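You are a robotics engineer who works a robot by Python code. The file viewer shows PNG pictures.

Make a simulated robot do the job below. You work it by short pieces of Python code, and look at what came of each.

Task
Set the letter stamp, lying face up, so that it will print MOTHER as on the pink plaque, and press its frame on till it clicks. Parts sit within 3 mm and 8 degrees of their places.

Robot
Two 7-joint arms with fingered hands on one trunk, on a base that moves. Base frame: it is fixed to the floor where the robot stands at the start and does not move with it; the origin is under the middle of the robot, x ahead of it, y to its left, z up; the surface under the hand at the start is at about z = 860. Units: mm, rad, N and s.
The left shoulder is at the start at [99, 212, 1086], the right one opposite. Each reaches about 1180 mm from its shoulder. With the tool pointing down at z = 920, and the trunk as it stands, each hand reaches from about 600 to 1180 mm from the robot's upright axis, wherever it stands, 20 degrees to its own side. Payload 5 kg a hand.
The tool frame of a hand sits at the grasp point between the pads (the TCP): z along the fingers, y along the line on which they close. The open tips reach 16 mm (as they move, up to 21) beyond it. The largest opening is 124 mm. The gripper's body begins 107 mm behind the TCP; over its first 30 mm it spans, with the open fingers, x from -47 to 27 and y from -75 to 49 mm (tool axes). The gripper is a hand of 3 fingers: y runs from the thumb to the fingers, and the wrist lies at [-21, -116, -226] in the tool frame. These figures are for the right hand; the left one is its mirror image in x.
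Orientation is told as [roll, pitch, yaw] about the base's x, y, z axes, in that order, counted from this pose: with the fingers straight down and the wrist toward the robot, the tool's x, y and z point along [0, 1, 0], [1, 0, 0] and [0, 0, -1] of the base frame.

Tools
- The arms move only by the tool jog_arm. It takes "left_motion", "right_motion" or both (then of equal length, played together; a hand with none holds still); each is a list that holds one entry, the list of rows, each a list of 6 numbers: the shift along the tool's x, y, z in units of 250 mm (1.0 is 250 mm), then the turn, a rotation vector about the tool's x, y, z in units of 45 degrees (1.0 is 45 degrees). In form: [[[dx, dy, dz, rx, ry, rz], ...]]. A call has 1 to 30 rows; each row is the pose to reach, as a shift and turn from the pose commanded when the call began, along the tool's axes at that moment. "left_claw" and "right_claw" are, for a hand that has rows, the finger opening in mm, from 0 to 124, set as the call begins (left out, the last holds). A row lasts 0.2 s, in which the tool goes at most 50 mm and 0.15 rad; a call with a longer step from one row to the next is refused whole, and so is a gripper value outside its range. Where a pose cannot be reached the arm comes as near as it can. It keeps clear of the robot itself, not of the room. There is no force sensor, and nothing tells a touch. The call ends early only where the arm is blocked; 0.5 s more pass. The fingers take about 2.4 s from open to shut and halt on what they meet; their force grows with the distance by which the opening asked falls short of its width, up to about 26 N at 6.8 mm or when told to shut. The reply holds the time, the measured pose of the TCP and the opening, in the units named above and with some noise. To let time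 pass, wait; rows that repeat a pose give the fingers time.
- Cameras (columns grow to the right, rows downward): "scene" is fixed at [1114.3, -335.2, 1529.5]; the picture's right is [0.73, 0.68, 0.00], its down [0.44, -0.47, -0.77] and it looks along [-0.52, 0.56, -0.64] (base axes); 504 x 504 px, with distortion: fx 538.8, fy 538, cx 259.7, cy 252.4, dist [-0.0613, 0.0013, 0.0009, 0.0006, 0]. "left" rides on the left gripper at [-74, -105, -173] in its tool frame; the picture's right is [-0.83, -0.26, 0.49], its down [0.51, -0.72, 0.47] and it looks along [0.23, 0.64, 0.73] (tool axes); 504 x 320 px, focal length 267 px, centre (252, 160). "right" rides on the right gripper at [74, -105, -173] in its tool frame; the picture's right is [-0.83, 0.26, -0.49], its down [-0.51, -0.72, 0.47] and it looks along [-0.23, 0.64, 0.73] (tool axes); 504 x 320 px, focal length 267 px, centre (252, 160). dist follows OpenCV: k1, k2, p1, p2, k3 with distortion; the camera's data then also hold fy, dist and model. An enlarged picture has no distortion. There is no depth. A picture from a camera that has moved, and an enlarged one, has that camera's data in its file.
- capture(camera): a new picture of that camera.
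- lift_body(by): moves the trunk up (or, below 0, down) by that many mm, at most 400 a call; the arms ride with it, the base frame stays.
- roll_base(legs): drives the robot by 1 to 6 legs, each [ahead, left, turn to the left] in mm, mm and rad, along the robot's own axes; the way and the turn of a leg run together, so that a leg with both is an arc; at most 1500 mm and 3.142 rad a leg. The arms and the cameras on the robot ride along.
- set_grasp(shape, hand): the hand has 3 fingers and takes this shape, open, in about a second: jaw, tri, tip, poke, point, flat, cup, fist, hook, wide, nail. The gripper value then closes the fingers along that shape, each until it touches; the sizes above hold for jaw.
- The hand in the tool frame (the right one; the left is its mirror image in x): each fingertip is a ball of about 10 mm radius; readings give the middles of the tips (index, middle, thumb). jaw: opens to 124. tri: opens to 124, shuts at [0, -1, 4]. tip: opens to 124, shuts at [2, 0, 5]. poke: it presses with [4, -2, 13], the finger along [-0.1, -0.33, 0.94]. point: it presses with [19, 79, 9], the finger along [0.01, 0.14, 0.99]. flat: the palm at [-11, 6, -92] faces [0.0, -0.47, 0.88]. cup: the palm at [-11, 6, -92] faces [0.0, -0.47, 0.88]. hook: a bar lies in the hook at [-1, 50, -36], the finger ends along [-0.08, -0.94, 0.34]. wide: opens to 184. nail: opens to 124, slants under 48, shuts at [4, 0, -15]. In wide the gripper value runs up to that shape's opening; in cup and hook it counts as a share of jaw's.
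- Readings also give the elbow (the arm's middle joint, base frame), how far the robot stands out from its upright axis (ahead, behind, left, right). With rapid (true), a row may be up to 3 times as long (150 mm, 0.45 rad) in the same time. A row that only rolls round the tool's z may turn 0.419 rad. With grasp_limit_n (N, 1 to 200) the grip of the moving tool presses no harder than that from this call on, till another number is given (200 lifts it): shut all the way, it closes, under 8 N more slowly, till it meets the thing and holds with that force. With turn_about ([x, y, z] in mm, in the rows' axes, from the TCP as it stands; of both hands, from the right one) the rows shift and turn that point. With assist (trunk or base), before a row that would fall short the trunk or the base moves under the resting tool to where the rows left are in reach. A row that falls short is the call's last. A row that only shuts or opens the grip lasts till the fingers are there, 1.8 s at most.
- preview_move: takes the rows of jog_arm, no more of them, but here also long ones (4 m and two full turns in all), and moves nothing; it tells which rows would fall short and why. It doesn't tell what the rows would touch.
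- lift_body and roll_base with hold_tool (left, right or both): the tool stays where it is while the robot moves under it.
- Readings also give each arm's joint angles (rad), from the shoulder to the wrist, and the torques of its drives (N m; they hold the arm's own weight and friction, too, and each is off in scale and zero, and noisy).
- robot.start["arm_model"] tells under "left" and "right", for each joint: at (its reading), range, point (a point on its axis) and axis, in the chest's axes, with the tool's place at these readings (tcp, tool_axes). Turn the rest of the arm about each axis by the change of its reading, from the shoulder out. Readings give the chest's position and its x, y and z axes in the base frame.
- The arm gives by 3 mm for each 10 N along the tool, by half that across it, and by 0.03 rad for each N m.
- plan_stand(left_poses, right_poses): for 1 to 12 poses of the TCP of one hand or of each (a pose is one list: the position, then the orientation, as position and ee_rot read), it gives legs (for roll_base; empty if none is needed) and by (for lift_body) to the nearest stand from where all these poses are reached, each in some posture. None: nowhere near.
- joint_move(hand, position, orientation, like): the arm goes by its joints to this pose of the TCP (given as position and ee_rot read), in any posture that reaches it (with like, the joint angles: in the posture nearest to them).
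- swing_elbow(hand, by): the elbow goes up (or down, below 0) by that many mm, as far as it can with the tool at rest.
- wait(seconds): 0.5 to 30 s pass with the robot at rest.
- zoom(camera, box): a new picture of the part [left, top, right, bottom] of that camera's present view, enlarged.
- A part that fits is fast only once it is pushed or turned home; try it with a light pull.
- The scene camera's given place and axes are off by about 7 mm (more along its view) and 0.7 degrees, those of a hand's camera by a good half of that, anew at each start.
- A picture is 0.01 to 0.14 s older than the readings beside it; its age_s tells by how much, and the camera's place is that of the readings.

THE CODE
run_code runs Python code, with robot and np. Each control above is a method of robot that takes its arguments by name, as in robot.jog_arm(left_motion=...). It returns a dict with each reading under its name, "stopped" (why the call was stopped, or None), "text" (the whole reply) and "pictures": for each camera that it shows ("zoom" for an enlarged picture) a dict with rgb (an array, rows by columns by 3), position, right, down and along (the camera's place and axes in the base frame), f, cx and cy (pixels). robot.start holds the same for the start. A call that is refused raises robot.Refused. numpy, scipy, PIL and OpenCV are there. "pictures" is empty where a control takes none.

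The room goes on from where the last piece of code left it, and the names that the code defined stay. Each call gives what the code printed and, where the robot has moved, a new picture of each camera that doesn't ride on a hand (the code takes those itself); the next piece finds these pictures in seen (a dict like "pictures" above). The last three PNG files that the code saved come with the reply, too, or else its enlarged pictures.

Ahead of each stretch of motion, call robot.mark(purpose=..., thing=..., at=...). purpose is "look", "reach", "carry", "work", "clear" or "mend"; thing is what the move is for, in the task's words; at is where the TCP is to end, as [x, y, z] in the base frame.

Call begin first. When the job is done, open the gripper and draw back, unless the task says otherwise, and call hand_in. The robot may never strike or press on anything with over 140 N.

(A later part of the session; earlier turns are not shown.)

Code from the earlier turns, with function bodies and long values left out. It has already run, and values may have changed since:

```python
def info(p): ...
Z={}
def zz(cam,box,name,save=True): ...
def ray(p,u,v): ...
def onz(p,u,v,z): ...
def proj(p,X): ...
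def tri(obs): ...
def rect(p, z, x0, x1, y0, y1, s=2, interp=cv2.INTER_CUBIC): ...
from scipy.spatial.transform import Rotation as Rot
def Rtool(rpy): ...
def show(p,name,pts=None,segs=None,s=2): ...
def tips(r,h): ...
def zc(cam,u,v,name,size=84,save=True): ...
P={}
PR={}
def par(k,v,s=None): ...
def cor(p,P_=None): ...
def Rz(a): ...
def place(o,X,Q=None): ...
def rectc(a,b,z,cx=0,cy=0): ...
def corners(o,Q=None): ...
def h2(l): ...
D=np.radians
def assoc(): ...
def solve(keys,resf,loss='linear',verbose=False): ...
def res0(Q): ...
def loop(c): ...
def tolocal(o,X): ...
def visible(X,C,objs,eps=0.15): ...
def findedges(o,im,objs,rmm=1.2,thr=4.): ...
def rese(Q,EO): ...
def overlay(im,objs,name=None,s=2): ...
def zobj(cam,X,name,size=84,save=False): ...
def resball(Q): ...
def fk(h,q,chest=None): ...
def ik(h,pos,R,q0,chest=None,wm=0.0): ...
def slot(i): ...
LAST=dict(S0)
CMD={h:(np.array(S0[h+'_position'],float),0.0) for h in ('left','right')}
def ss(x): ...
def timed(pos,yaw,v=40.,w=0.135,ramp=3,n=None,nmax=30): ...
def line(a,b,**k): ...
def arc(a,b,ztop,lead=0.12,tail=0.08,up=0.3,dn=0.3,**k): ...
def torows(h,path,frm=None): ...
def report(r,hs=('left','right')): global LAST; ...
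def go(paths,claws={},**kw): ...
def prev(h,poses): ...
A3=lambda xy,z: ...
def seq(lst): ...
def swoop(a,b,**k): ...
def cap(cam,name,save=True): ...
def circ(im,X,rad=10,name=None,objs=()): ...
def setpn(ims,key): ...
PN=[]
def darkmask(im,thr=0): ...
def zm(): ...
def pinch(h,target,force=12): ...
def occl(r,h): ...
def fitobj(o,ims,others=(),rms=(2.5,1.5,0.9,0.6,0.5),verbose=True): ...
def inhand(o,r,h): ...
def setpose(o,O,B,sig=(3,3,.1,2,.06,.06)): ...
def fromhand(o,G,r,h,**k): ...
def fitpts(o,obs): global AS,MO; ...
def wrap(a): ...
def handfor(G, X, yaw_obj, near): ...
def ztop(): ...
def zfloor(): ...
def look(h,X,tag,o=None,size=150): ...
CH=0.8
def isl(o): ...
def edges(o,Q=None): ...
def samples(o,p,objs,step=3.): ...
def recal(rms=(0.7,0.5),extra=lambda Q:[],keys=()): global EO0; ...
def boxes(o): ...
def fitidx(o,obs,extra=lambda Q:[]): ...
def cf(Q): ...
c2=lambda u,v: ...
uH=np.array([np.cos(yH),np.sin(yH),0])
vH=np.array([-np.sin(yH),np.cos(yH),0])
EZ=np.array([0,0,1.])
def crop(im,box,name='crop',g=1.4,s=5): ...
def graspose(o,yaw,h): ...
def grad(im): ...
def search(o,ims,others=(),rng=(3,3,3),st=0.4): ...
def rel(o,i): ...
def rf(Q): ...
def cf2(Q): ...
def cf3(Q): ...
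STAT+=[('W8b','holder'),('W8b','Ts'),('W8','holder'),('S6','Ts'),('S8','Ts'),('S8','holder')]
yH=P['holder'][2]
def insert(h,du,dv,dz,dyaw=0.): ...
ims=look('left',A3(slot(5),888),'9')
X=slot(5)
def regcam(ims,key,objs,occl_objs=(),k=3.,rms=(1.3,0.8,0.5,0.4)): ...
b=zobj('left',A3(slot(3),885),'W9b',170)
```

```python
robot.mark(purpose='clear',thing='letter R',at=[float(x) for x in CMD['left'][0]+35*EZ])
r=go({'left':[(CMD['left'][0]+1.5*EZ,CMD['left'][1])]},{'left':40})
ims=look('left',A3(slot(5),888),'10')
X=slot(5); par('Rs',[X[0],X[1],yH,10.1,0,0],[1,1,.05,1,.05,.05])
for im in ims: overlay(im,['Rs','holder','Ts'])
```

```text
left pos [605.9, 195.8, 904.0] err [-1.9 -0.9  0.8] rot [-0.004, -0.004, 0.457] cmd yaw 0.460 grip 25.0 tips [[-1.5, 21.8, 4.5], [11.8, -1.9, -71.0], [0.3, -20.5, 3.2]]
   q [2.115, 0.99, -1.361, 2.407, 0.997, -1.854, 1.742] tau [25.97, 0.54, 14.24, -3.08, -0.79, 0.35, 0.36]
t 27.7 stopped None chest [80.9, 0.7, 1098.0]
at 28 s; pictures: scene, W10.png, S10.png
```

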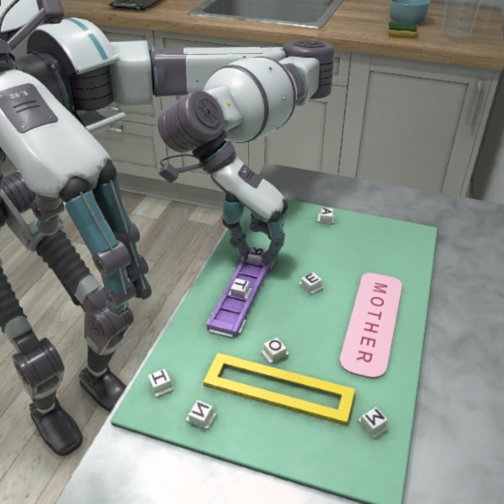

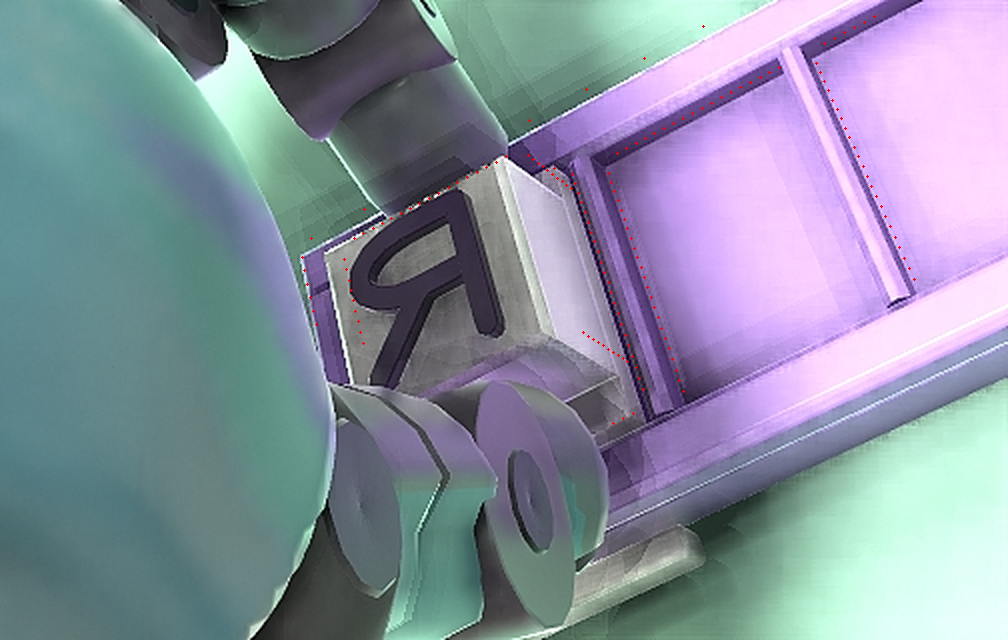

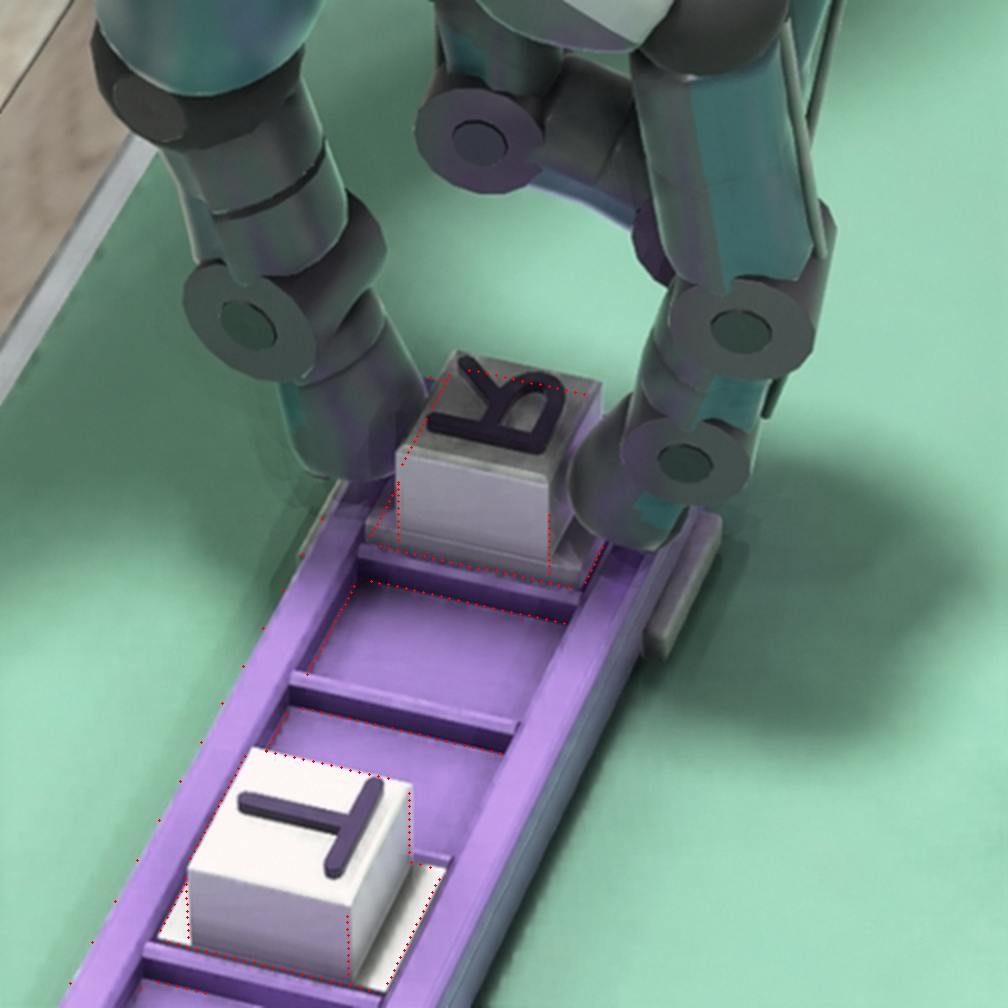

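```python
ims=look('left',A3(slot(5),888),'11')
for im in ims: overlay(im,['Rs','holder','Ts'])
```

```text
at 28 s; pictures: W11.png, S11.png
```

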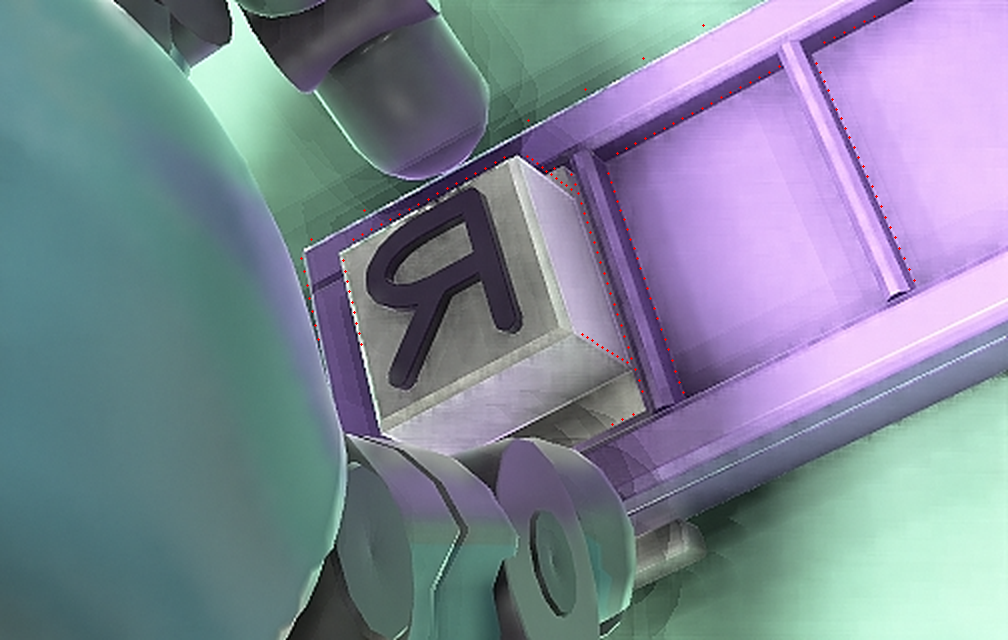

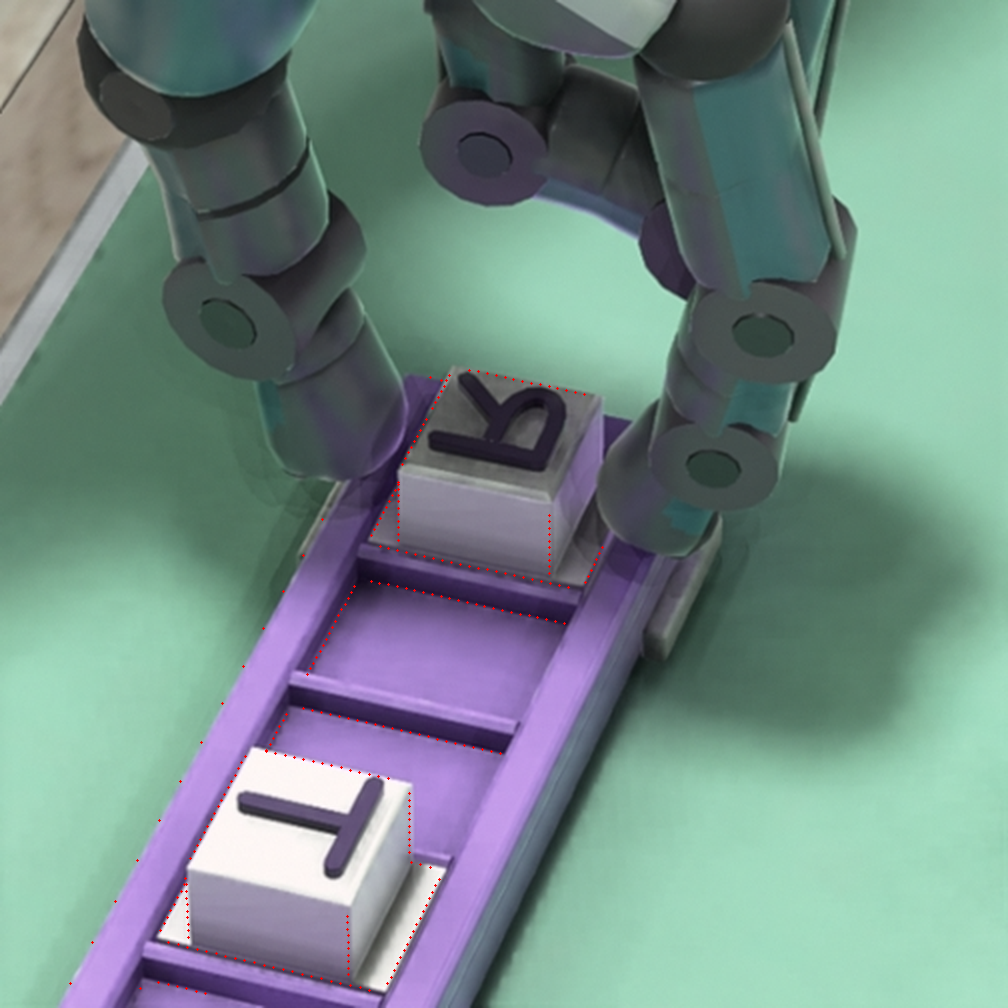

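```python
ZG=21.0
def graspose(o,yaw,h):
    off=np.array([-0.6 if h=='left' else 0.6,0,0])
    return (A3(P[o],zm()+ZG)-Rtool([0,0,yaw])@off,yaw)
tg=graspose('E',P['E'][2],'left')
robot.mark(purpose='reach',thing='letter E',at=[float(x) for x in tg[0]])
path=arc(CMD['left'],tg,938,lead=0.17,tail=0.17,up=0.3,dn=0.36,v=30,ramp=4); print(len(path))
r=go({'left':path})
r=go({'left':[CMD['left']]},{'left':0},grasp_limit_n=9)
ims=look('left',A3(P['E'],885),'12')
def initgrip(o,src,r,h):
    v=P[src]; t=tips(r,h)[[0,2]].mean(0); u=np.array([np.cos(v[2]),np.sin(v[2])]); s=(t[:2]-v[:2])@u
    par(o,[v[0]+s*u[0],v[1]+s*u[1],v[2],0.7,0,0],[2,2,.1,.6,.05,.05])
initgrip('Eh','E',r,'left')
search('Eh',[ims[1]],rng=(2,2,0)); fitobj('Eh',[ims[1]],rms=(0.8,0.5,0.4))
for im in ims: overlay(im,['Eh'])
G=inhand('Eh',LAST,'left'); print(G[0].round(1),G[1].round(3)); print(tolocal('Eh',tips(LAST,'left')[[0,2]]).round(1))
```

```text
11
left pos [718.4, 218.4, 889.8] err [ 0.8 -1.7 -2.8] rot [0.003, 0.003, -0.193] cmd yaw -0.193 grip 42.6 tips [[-1.1, 30.0, 4.7], [12.0, -4.5, -56.8], [0.1, -30.8, 3.0]]
   q [2.063, 1.084, -1.326, 2.122, 1.091, -1.278, 0.878] tau [29.58, 3.28, 18.01, -1.41, -0.74, 1.28, 0.47]
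t 30.7 stopped None chest [83.2, -0.8, 1097.0]
left pos [718.3, 218.6, 890.3] err [ 0.7 -1.5 -2.3] rot [0.003, 0.001, -0.191] cmd yaw -0.193 grip 23.4 tips [[-2.9, 19.3, 5.1], [11.7, -5.0, -63.1], [0.4, -20.9, 3.6]]
   q [2.063, 1.086, -1.326, 2.122, 1.089, -1.278, 0.878] tau [29.23, 2.06, 17.8, -1.48, -0.69, 1.23, 0.41]
t 32.6 stopped None chest [83.0, -0.8, 1097.1]
search Eh [-2.   0.4  0. ]
Eh xy [715.91 220.11] yaw -13.0 dz,tilt [0.7 1.5 1.1] sd [0.582 0.641 0.012 0.583 0.025 0.025] [('S12', 44, 0.72)]
[ 1.  -2.6 18.1] [[-0.037  0.999 -0.023]
 [ 0.999  0.037  0.018]
 [ 0.019 -0.023 -1.   ]]
[[ 21.8  -2.8  13.4]
 [-18.5  -0.9  14.1]]
at 33 s; pictures: scene, W12.png, S12.png
```

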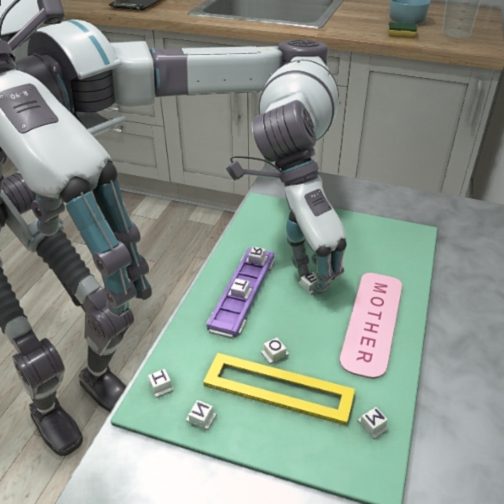

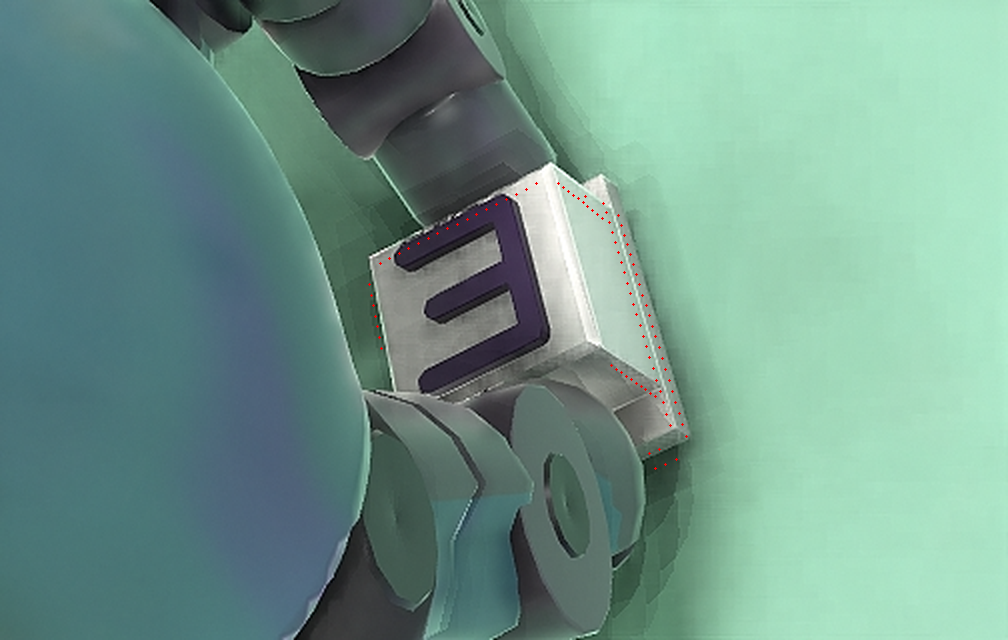

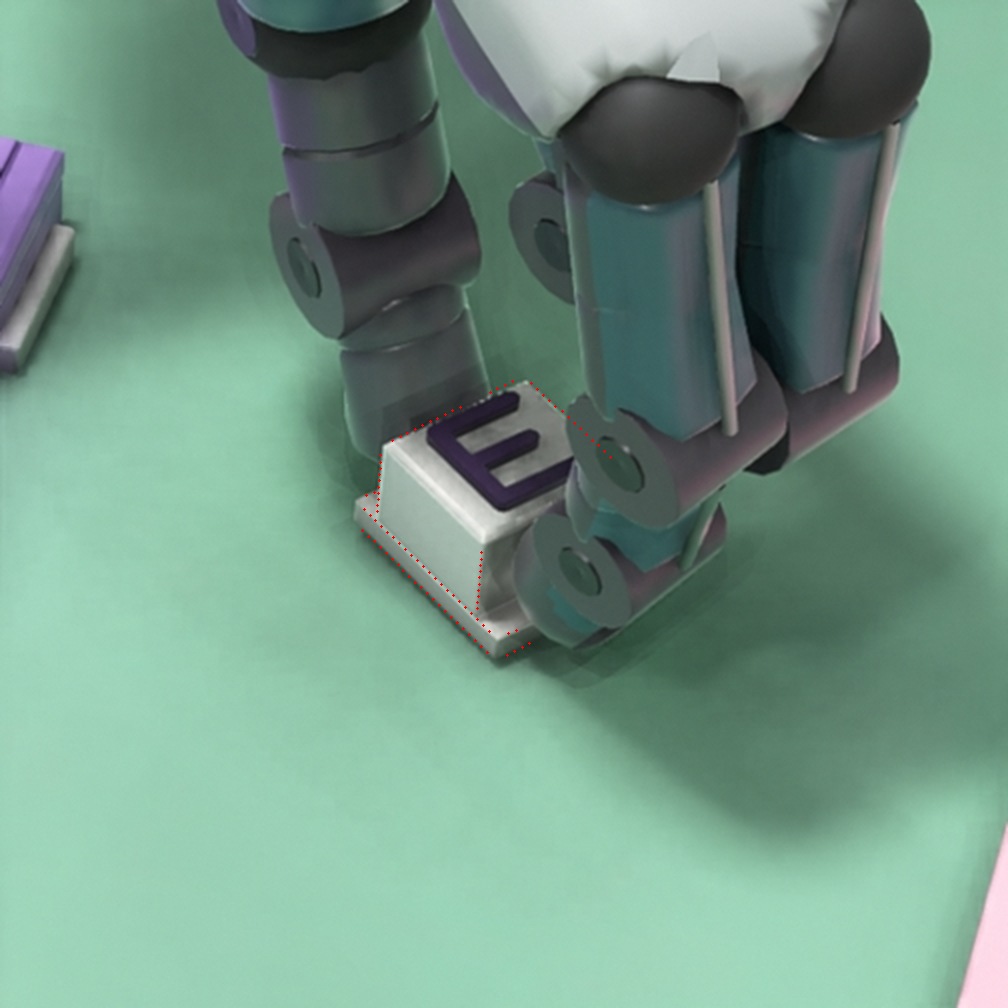

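```python
par('Eh',[716.5,219.8,D(-13),0.7,0,0],[2,2,.1,.7,.05,.05])
par('pn12',np.zeros(6),[.8,.8,.8,.002,.002,.002]); Z['W12']['pn']='pn12'
def cf4(Q):
    d,w,h,L,W,t=Q['ld']
    return np.array([[-d/2+.3,w/2-.3,h-.5],[-d/2+.3,-w/2+.3,h-.5],[d/2,-w/2,h-CH],[-L/2,-W/2,t],[L/2,-W/2,t],[L/2,-W/2,0]])
obs=[('W12',cf2,[(369,257),(551,162),(600,345),(675,428),(689,436),(604,174)]),('S12',cf4,[(526,380),(382,446),(484,541),(354,504),(496,640),(496,656)])]
def rf2(Q): return [(proj(cor(Z[im],Q),place('Eh',c(Q),Q))-np.array(h2(pts)))/1.0 for im,c,pts in obs]
solve(['Eh','pn12'],rf2,'soft_l1',True); print([x.round(1).ravel() for x in rf2(P)])
def camtcp(im,h):
    # TCP pose implied by the registered hand camera
    q=cor(Z[im]); B=np.array([q['right'],q['down'],q['along']]).T
    sx=1 if h=='left' else -1
    Bn=np.array([[-0.830,-0.261*sx,0.4927*sx],[0.5070*sx,-0.7213,0.4719],[0.2322*sx,0.6412,0.7314]]).T
    U,_,V=np.linalg.svd(Bn); Bn=U@V; c=P[h]
    cm=np.array([-73.6*sx,-105.2,-172.4])+Bn@c[:3]; Bm=Bn@Rot.from_rotvec(c[3:]).as_matrix()
    R=B@Bm.T; return q['position']-R@cm,R
for im in ['W8','W9','W12']: print(im,camtcp(im,'left')[0].round(1))
p_,R_=camtcp('W12','left'); O=place('Eh',np.zeros((1,3)))[0]; print('in hand',(R_.T@(O-p_)).round(1))
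circ('S12',tips(LAST,'left')[[0,2]],objs=['Eh']); circ('W12',tips(LAST,'left')[[0,2]],objs=['Eh'])
```

```text
cost 9.645158731745795 36
Eh [716.51  219.214  -0.237   1.125   0.008   0.013] +- [0.429 0.567 0.007 0.603 0.011 0.01 ]
pn12 [ 0.003  0.615 -0.25  -0.001 -0.    -0.   ] +- [0.418 0.82  0.731 0.002 0.002 0.002]
[array([-0.1, -0.8, -1.6,  1. ,  0.7,  0.4,  0.2, -0.7,  1.4,  0.3, -1.6, -0.1]), array([-0.4, -0.3,  1.7, -0.7, -0.9,  0.8,  1. , -0.9,  0.2,  0.2, -0.8,  2.9])]
W8 [605.1 198.1 910.7]
W9 [606.5 197.3 903.5]
W12 [716.9 219.6 891.5]
in hand [-0.5 -0.3 18.8]
at 33 s; pictures: S12.png, W12.png
```

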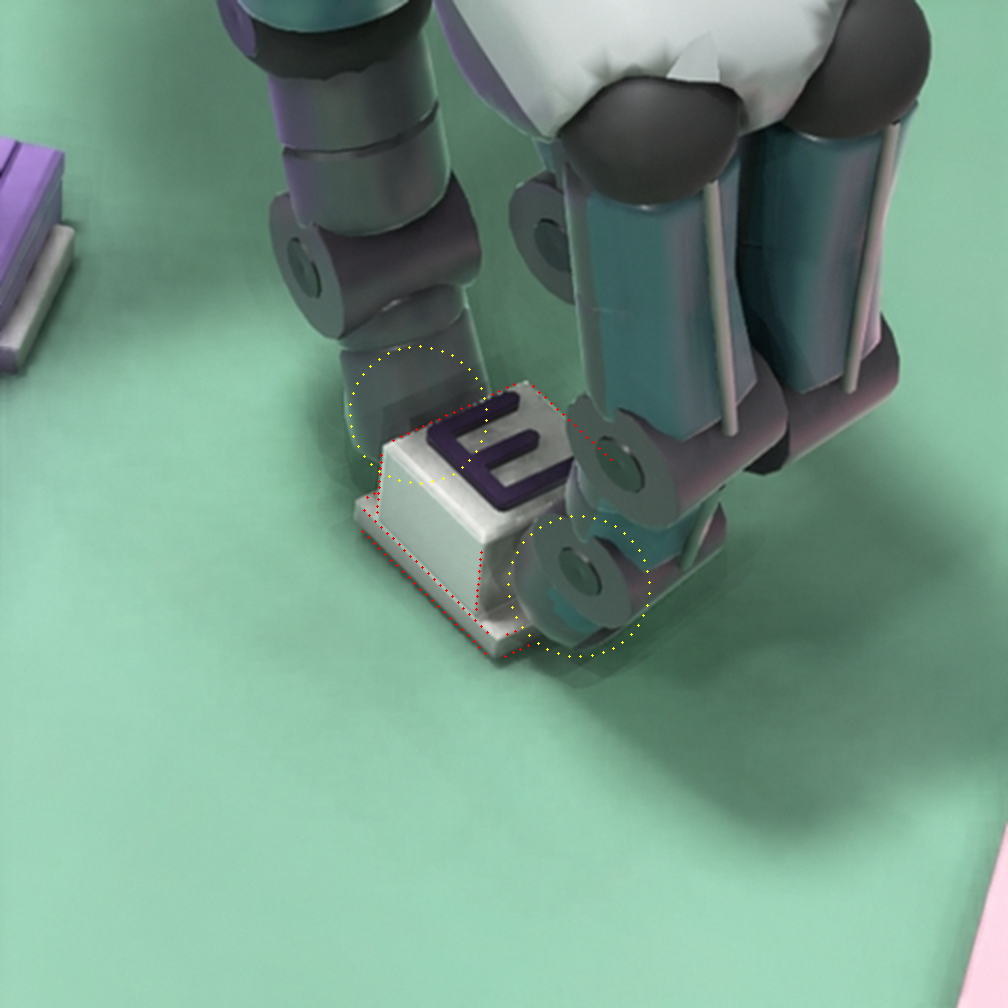

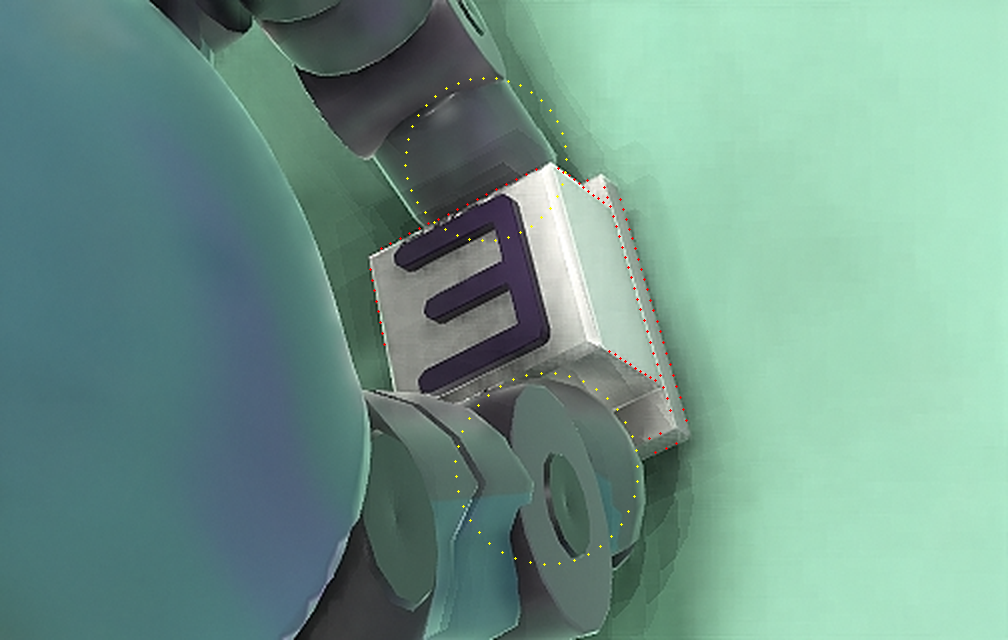

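```python
B=(place('Eh',np.eye(3))-O).T; G=(R_.T@(O-p_),R_.T@B)
tg=handfor(G,A3(slot(4),ztop()+6),yH,D(25)); print(tg)
path=arc(CMD['left'],tg,938,lead=0.15,tail=0.14,up=0.3,dn=0.34,v=28,ramp=4); print(len(path))
robot.mark(purpose='carry',thing='letter E',at=[float(x) for x in tg[0]-9*EZ])
r=go({'left':path})
```

```text
(array([620.57099612, 171.03620078, 911.3896639 ]), np.float64(0.4810033239691936))
11
left pos [620.3, 172.3, 910.3] err [-0.3  1.3 -1.1] rot [0.003, -0.002, 0.478] cmd yaw 0.481 grip 23.4 tips [[-2.9, 19.3, 5.1], [12.0, -3.3, -71.0], [0.4, -20.9, 3.6]]
   q [2.257, 0.916, -1.497, 2.36, 1.052, -1.831, 1.822] tau [28.72, -1.45, 15.85, -3.56, -1.1, 0.17, 0.34]
t 35.3 stopped None chest [82.2, -0.7, 1097.4]
at 35 s; pictures: scene
```

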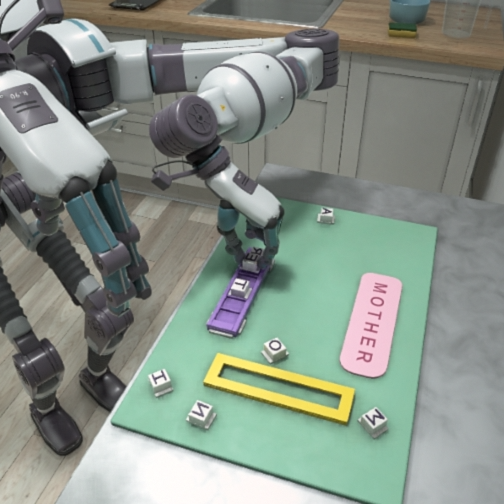

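```python
def measure(h,o,i,G,tag,placed,side):
    ims=look(h,A3(slot(i),893),tag)
    b=zobj(h,A3(slot(i)+side*45*vH,885),'W'+tag+'b',170); b['occ']=occl(LAST,h)
    R=Rtool([0,0,CMD[h][1]]); setpose(o,CMD[h][0]+R@G[0],R@G[1])
    regcam([ims[0],'W'+tag+'b'],'pn'+tag,['holder']+placed,[o])
    p_,R_=camtcp(ims[0],h); print('tcp by camera',p_.round(1),'cmd',CMD[h][0].round(1))
    setpose(o,p_+R_@G[0],R_@G[1],sig=(1.5,1.5,.05,1.5,.05,.05)); rel(o,i)
    search(o,ims,others=placed,rng=(1.6,1.6,1.6)); fitobj(o,ims,others=placed,rms=(0.5,0.4,0.3)); X=rel(o,i)
    for im in ims: overlay(im,[o,'holder']+placed)
    return X
X=measure('left','Eh',4,G,'13',['Ts','Rs'],-1)
```

```text
pn13 [ 0.0695  0.2596  0.3871  0.0003 -0.      0.0002] [('W13', 'holder', 27, 0.57), ('W13', 'Ts', 12, 1.24), ('W13b', 'holder', 67, 0.62), ('W13b', 'Ts', 29, 1.35)]
tcp by camera [620.5 171.7 909.2] cmd [620.6 171.  911.4]
Eh vs pocket u,v,z [0.26 0.67 8.75] yaw -0.1 tilt [0.4 0.6]
search Eh [-0.4 -0.8  1.2]
Eh xy [619.93 170.1 ] yaw 25.0 dz,tilt [20.3 -0.7  2.2] sd [0.141 0.13  0.006 0.172 0.013 0.011] [('W13', 48, 0.42), ('S13', 41, 0.62)]
Eh vs pocket u,v,z [-0.75 -0.04 10.27] yaw 0.0 tilt [-0.7  2.2]
at 35 s; pictures: W13.png, S13.png
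```

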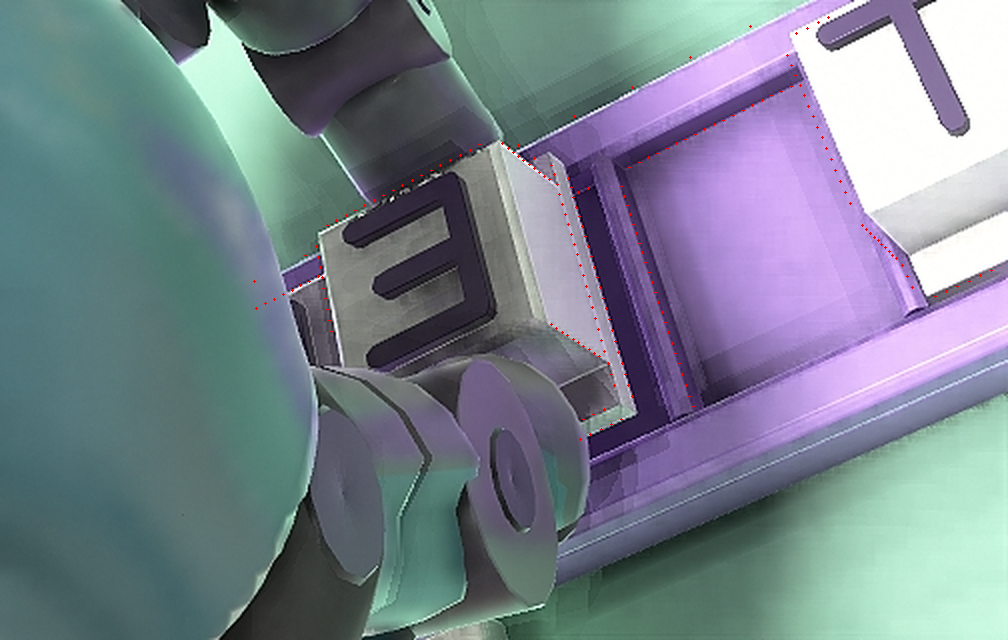

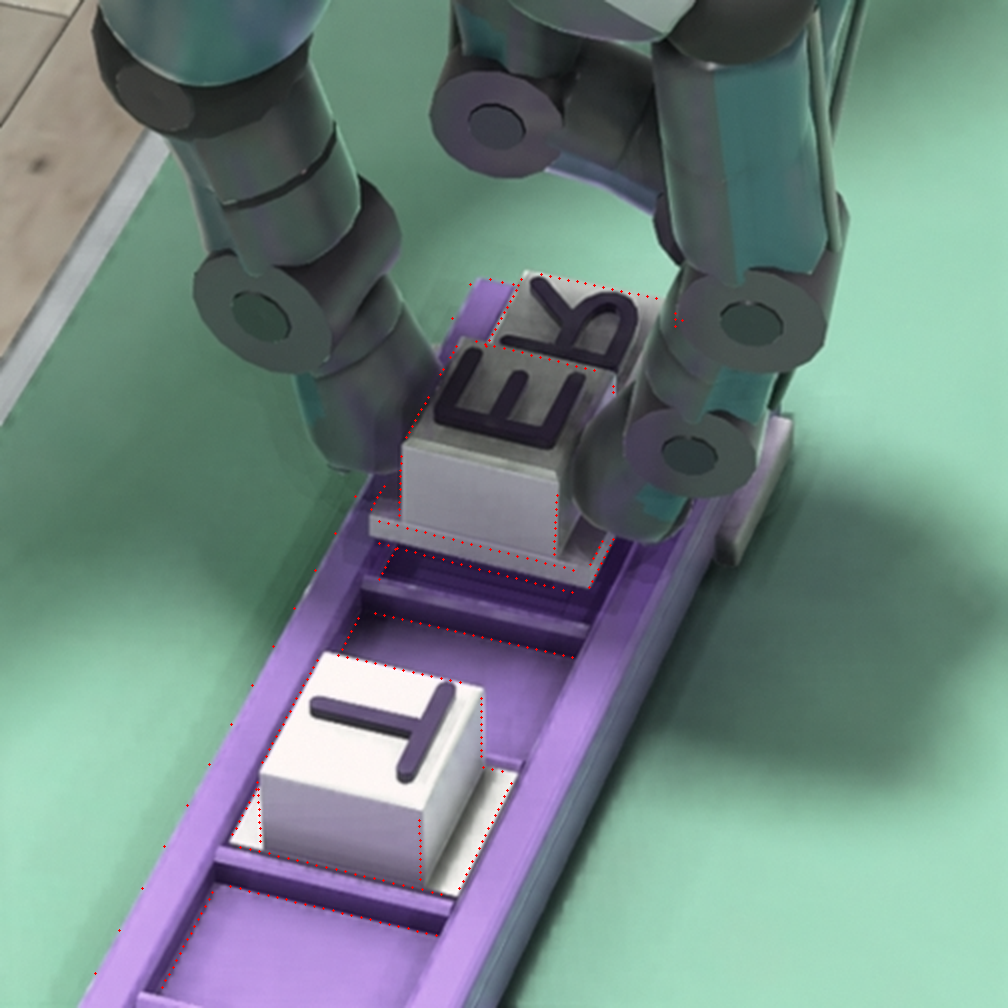

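```python
def regcam(ims,key,objs,occl_objs=(),k=2.,rms=(0.6,0.4,0.35)):
    par(key,np.zeros(6),[1.,1.,1.,.002,.002,.002])
    for im in ims: Z[im]['pn']=key
    a=np.arange(-3,3.01,0.25); T=np.stack(np.meshgrid(a,a,a[::2],indexing='ij'),-1).reshape(-1,3); sc=np.zeros(len(T)); N=0
    for im in ims:
        p=Z[im]; q=cor(p); gx,gy=grad(im); B=np.array([q['right'],q['down'],q['along']])
        for o in objs:
            ii,tt,uv,n,X=samples(o,p,list(objs)+list(occl_objs),3.)
            if len(ii)<5: continue
            C=((X-q['position'])@B.T)[None]-T[:,None]
            u=np.clip(np.rint(q['f']*C[...,0]/C[...,2]+q['cx']).astype(int),0,gx.shape[1]-1); v=np.clip(np.rint(q['f']*C[...,1]/C[...,2]+q['cy']).astype(int),0,gx.shape[0]-1)
            g=np.linalg.norm(gx[v,u]*n[None,:,0,None]+gy[v,u]*n[None,:,1,None],axis=2); sc+=np.minimum(g,0.12).sum(1)
    sc=sc/sc.max()-0.004*(T**2).sum(1); P[key][:3]=T[sc.argmax()]; print('cam search',P[key][:3])
    for rm in rms:
        E=[e for im in ims for o in objs for e in [findedges(o,im,list(objs)+list(occl_objs),rm)] if e]
        for e in E: e['sig']*=k
        solve([key],lambda Q:rese(Q,E),'soft_l1')
    print(key,P[key].round(4),[(e['im'],e['o'],len(x),round(float(np.median(np.abs(x))*k),2)) for e,x in zip(E,rese(P,E))])
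regcam(['W13','W13b'],'pn13',['holder','Ts'],['Eh'])
PR['Eh']=(P['Eh'].copy(),np.array([2,2,.1,2,.08,.08]))
fitidx('Eh',[('W13',cf2,[(318,231),(502,140),(549,319),(619,405),(636,414),(553,152)]),('S13',cf3,[(461,338),(402,444),(560,479),(370,513),(370,532),(590,570),(589,588)])])
X=rel('Eh',4); print(camtcp('W13','left')[0].round(1))
for im in ['W13','W13b','S13']: overlay(im,['Eh','holder','Ts'])
```

```text
cam search [-1.25  0.5  -0.5 ]
pn13 [-0.9978  0.7001 -0.2694  0.0004 -0.0005  0.0004] [('W13', 'holder', 28, 0.23), ('W13', 'Ts', 18, 0.19), ('W13b', 'holder', 72, 0.35), ('W13b', 'Ts', 62, 0.43)]
[array([-0.3, -0.8, -2.4, -0. , -0.4,  0.3,  0.8, -0.9,  0.3,  0.1, -1.9,  0.5]), array([ 2.2, -2.6,  0. ,  0.1, -1. ,  1.9, -0.3,  0.5, -0.3,  1.8, -0.7, -0.7, -0.5,  1.2])]
[619.32 171.42] 24.7 [20.5  1.2  1.7]
Eh vs pocket u,v,z [-0.73  1.41 10.43] yaw -0.3 tilt [1.2 1.7]
[619.7 172.4 910. ]
at 35 s; pictures: W13.png, W13b.png, S13.png
```

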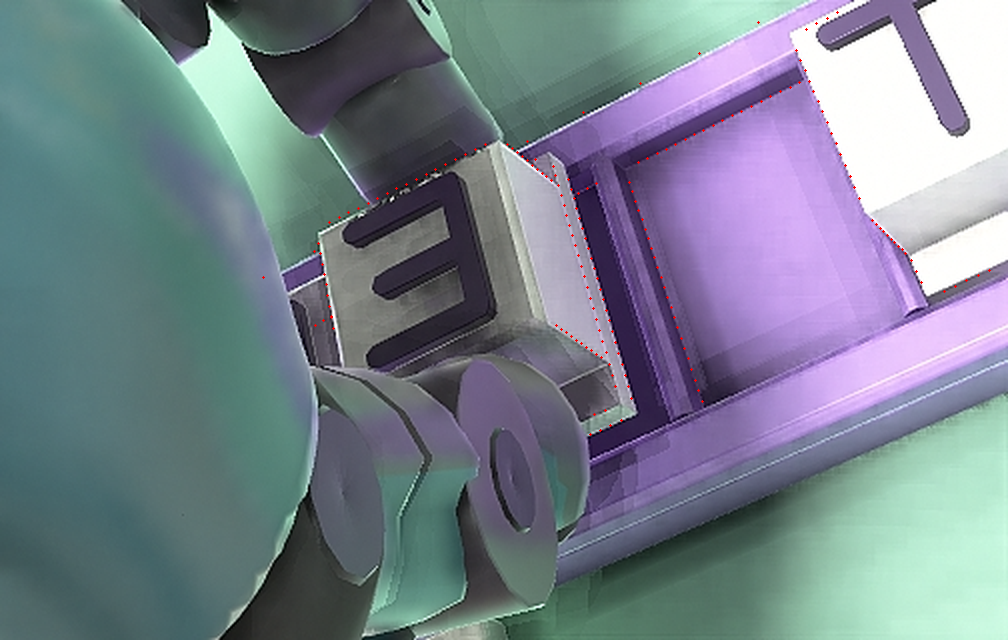

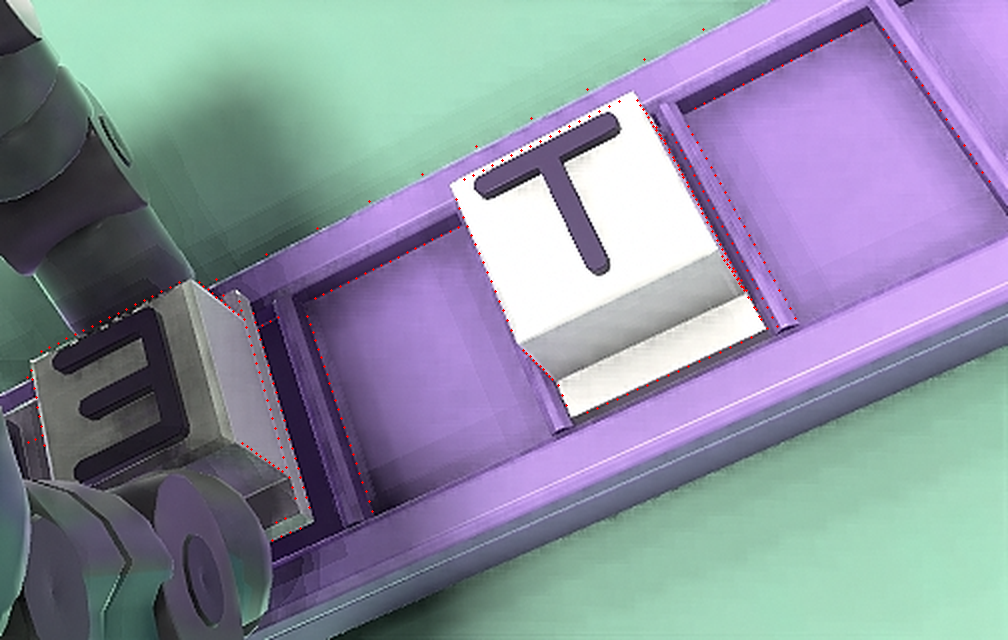

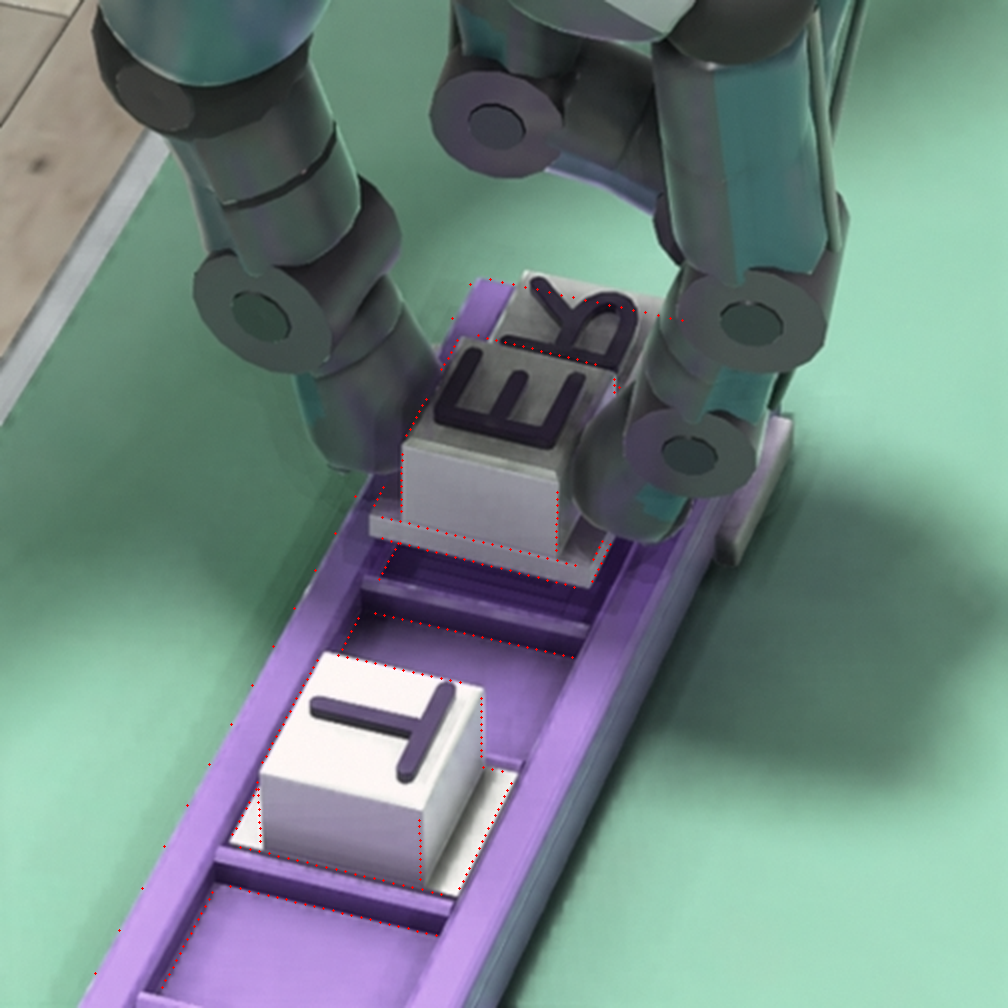

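```python
r=insert('left',0.6,-1.3,7.9)
ims=look('left',A3(slot(4),888),'14')
b=zobj('left',A3(slot(4)-45*vH,885),'W14b',170); b['occ']=occl(LAST,'left')
X=slot(4); par('Eh',[X[0],X[1],yH,13.0,0,D(2)],[2,2,.05,2,.05,.05])
regcam(['W14','W14b'],'pn14',['holder','Ts'],['Eh'])
for im in ims: overlay(im,['Eh','holder','Ts'])
```

```text
left pos [622.0, 170.8, 902.8] err [ 0.3  0.7 -0.7] rot [0.001, -0.002, 0.478] cmd yaw 0.481 grip 20.2 tips [[-2.6, 18.2, 5.0], [12.0, -3.3, -71.0], [0.4, -20.9, 3.6]]
   q [2.246, 0.913, -1.503, 2.358, 1.038, -1.829, 1.826] tau [27.51, -1.36, 15.13, -3.01, -0.87, 0.31, 0.37]
t 36.6 stopped None chest [82.3, -0.6, 1097.4]
cam search [-1.25  0.5   0.  ]
pn14 [-1.2789  0.4748 -0.4814 -0.0002 -0.0009 -0.0009] [('W14', 'holder', 20, 0.22), ('W14', 'Ts', 17, 0.19), ('W14b', 'holder', 66, 0.46), ('W14b', 'Ts', 61, 0.43)]
at 37 s; pictures: scene, W14.png, S14.png
```

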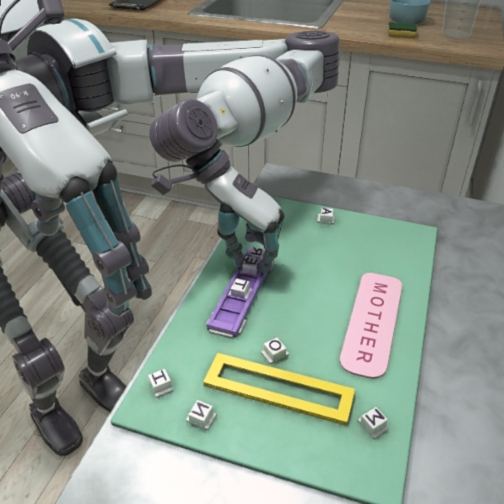

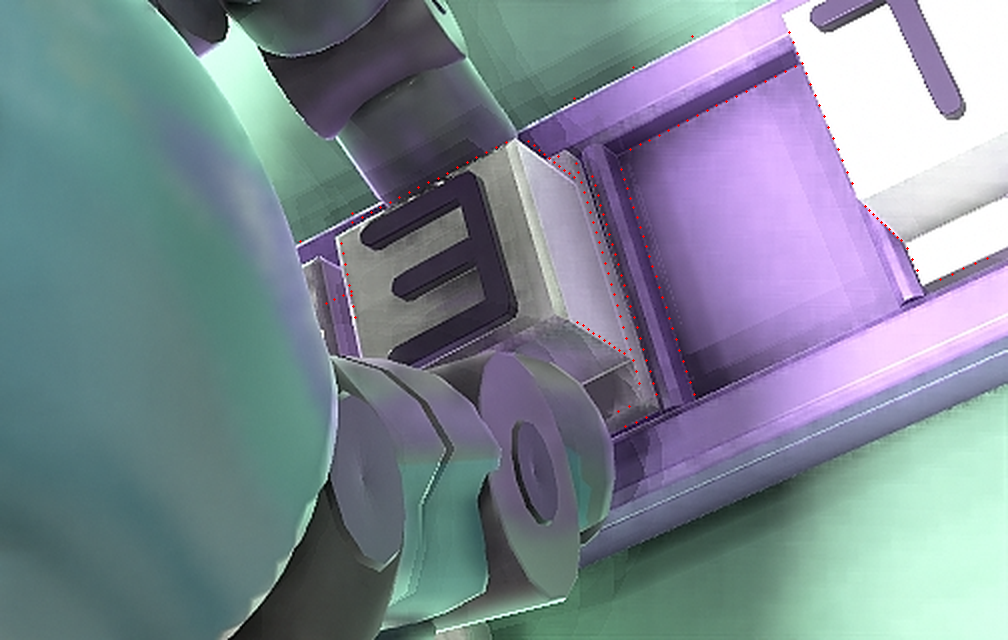

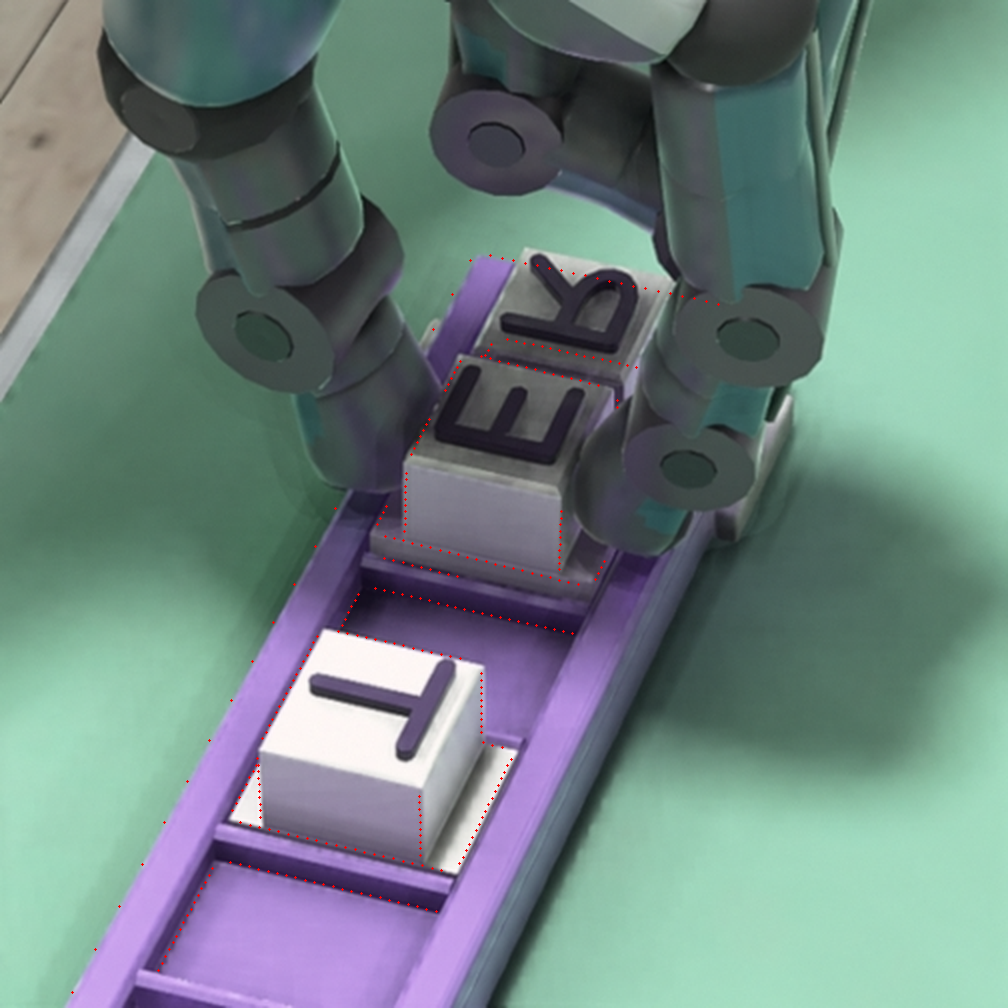

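```python
robot.mark(purpose='clear',thing='letter E',at=[620.,420.,1070.])
r=go({'left':[CMD['left']]},{'left':40})
ims=look('left',A3(slot(4),888),'15')
X=slot(4); par('Es',[X[0],X[1],yH,10.1,0,0],[1,1,.05,1,.05,.05])
for im in ims: overlay(im,['Es','Rs','holder','Ts'])
```

```text
left pos [621.7, 170.7, 903.1] err [ 0.   0.6 -0.4] rot [0.003, -0.002, 0.478] cmd yaw 0.481 grip 41.5 tips [[-0.2, 30.0, 4.5], [12.9, -3.9, -58.0], [-0.7, -31.3, 2.7]]
   q [2.246, 0.913, -1.503, 2.36, 1.038, -1.827, 1.826] tau [29.45, -0.8, 15.56, -3.11, -1.13, 0.14, 0.34]
t 38.2 stopped None chest [82.3, -0.6, 1097.4]
at 38 s; pictures: scene, W15.png, S15.png
```

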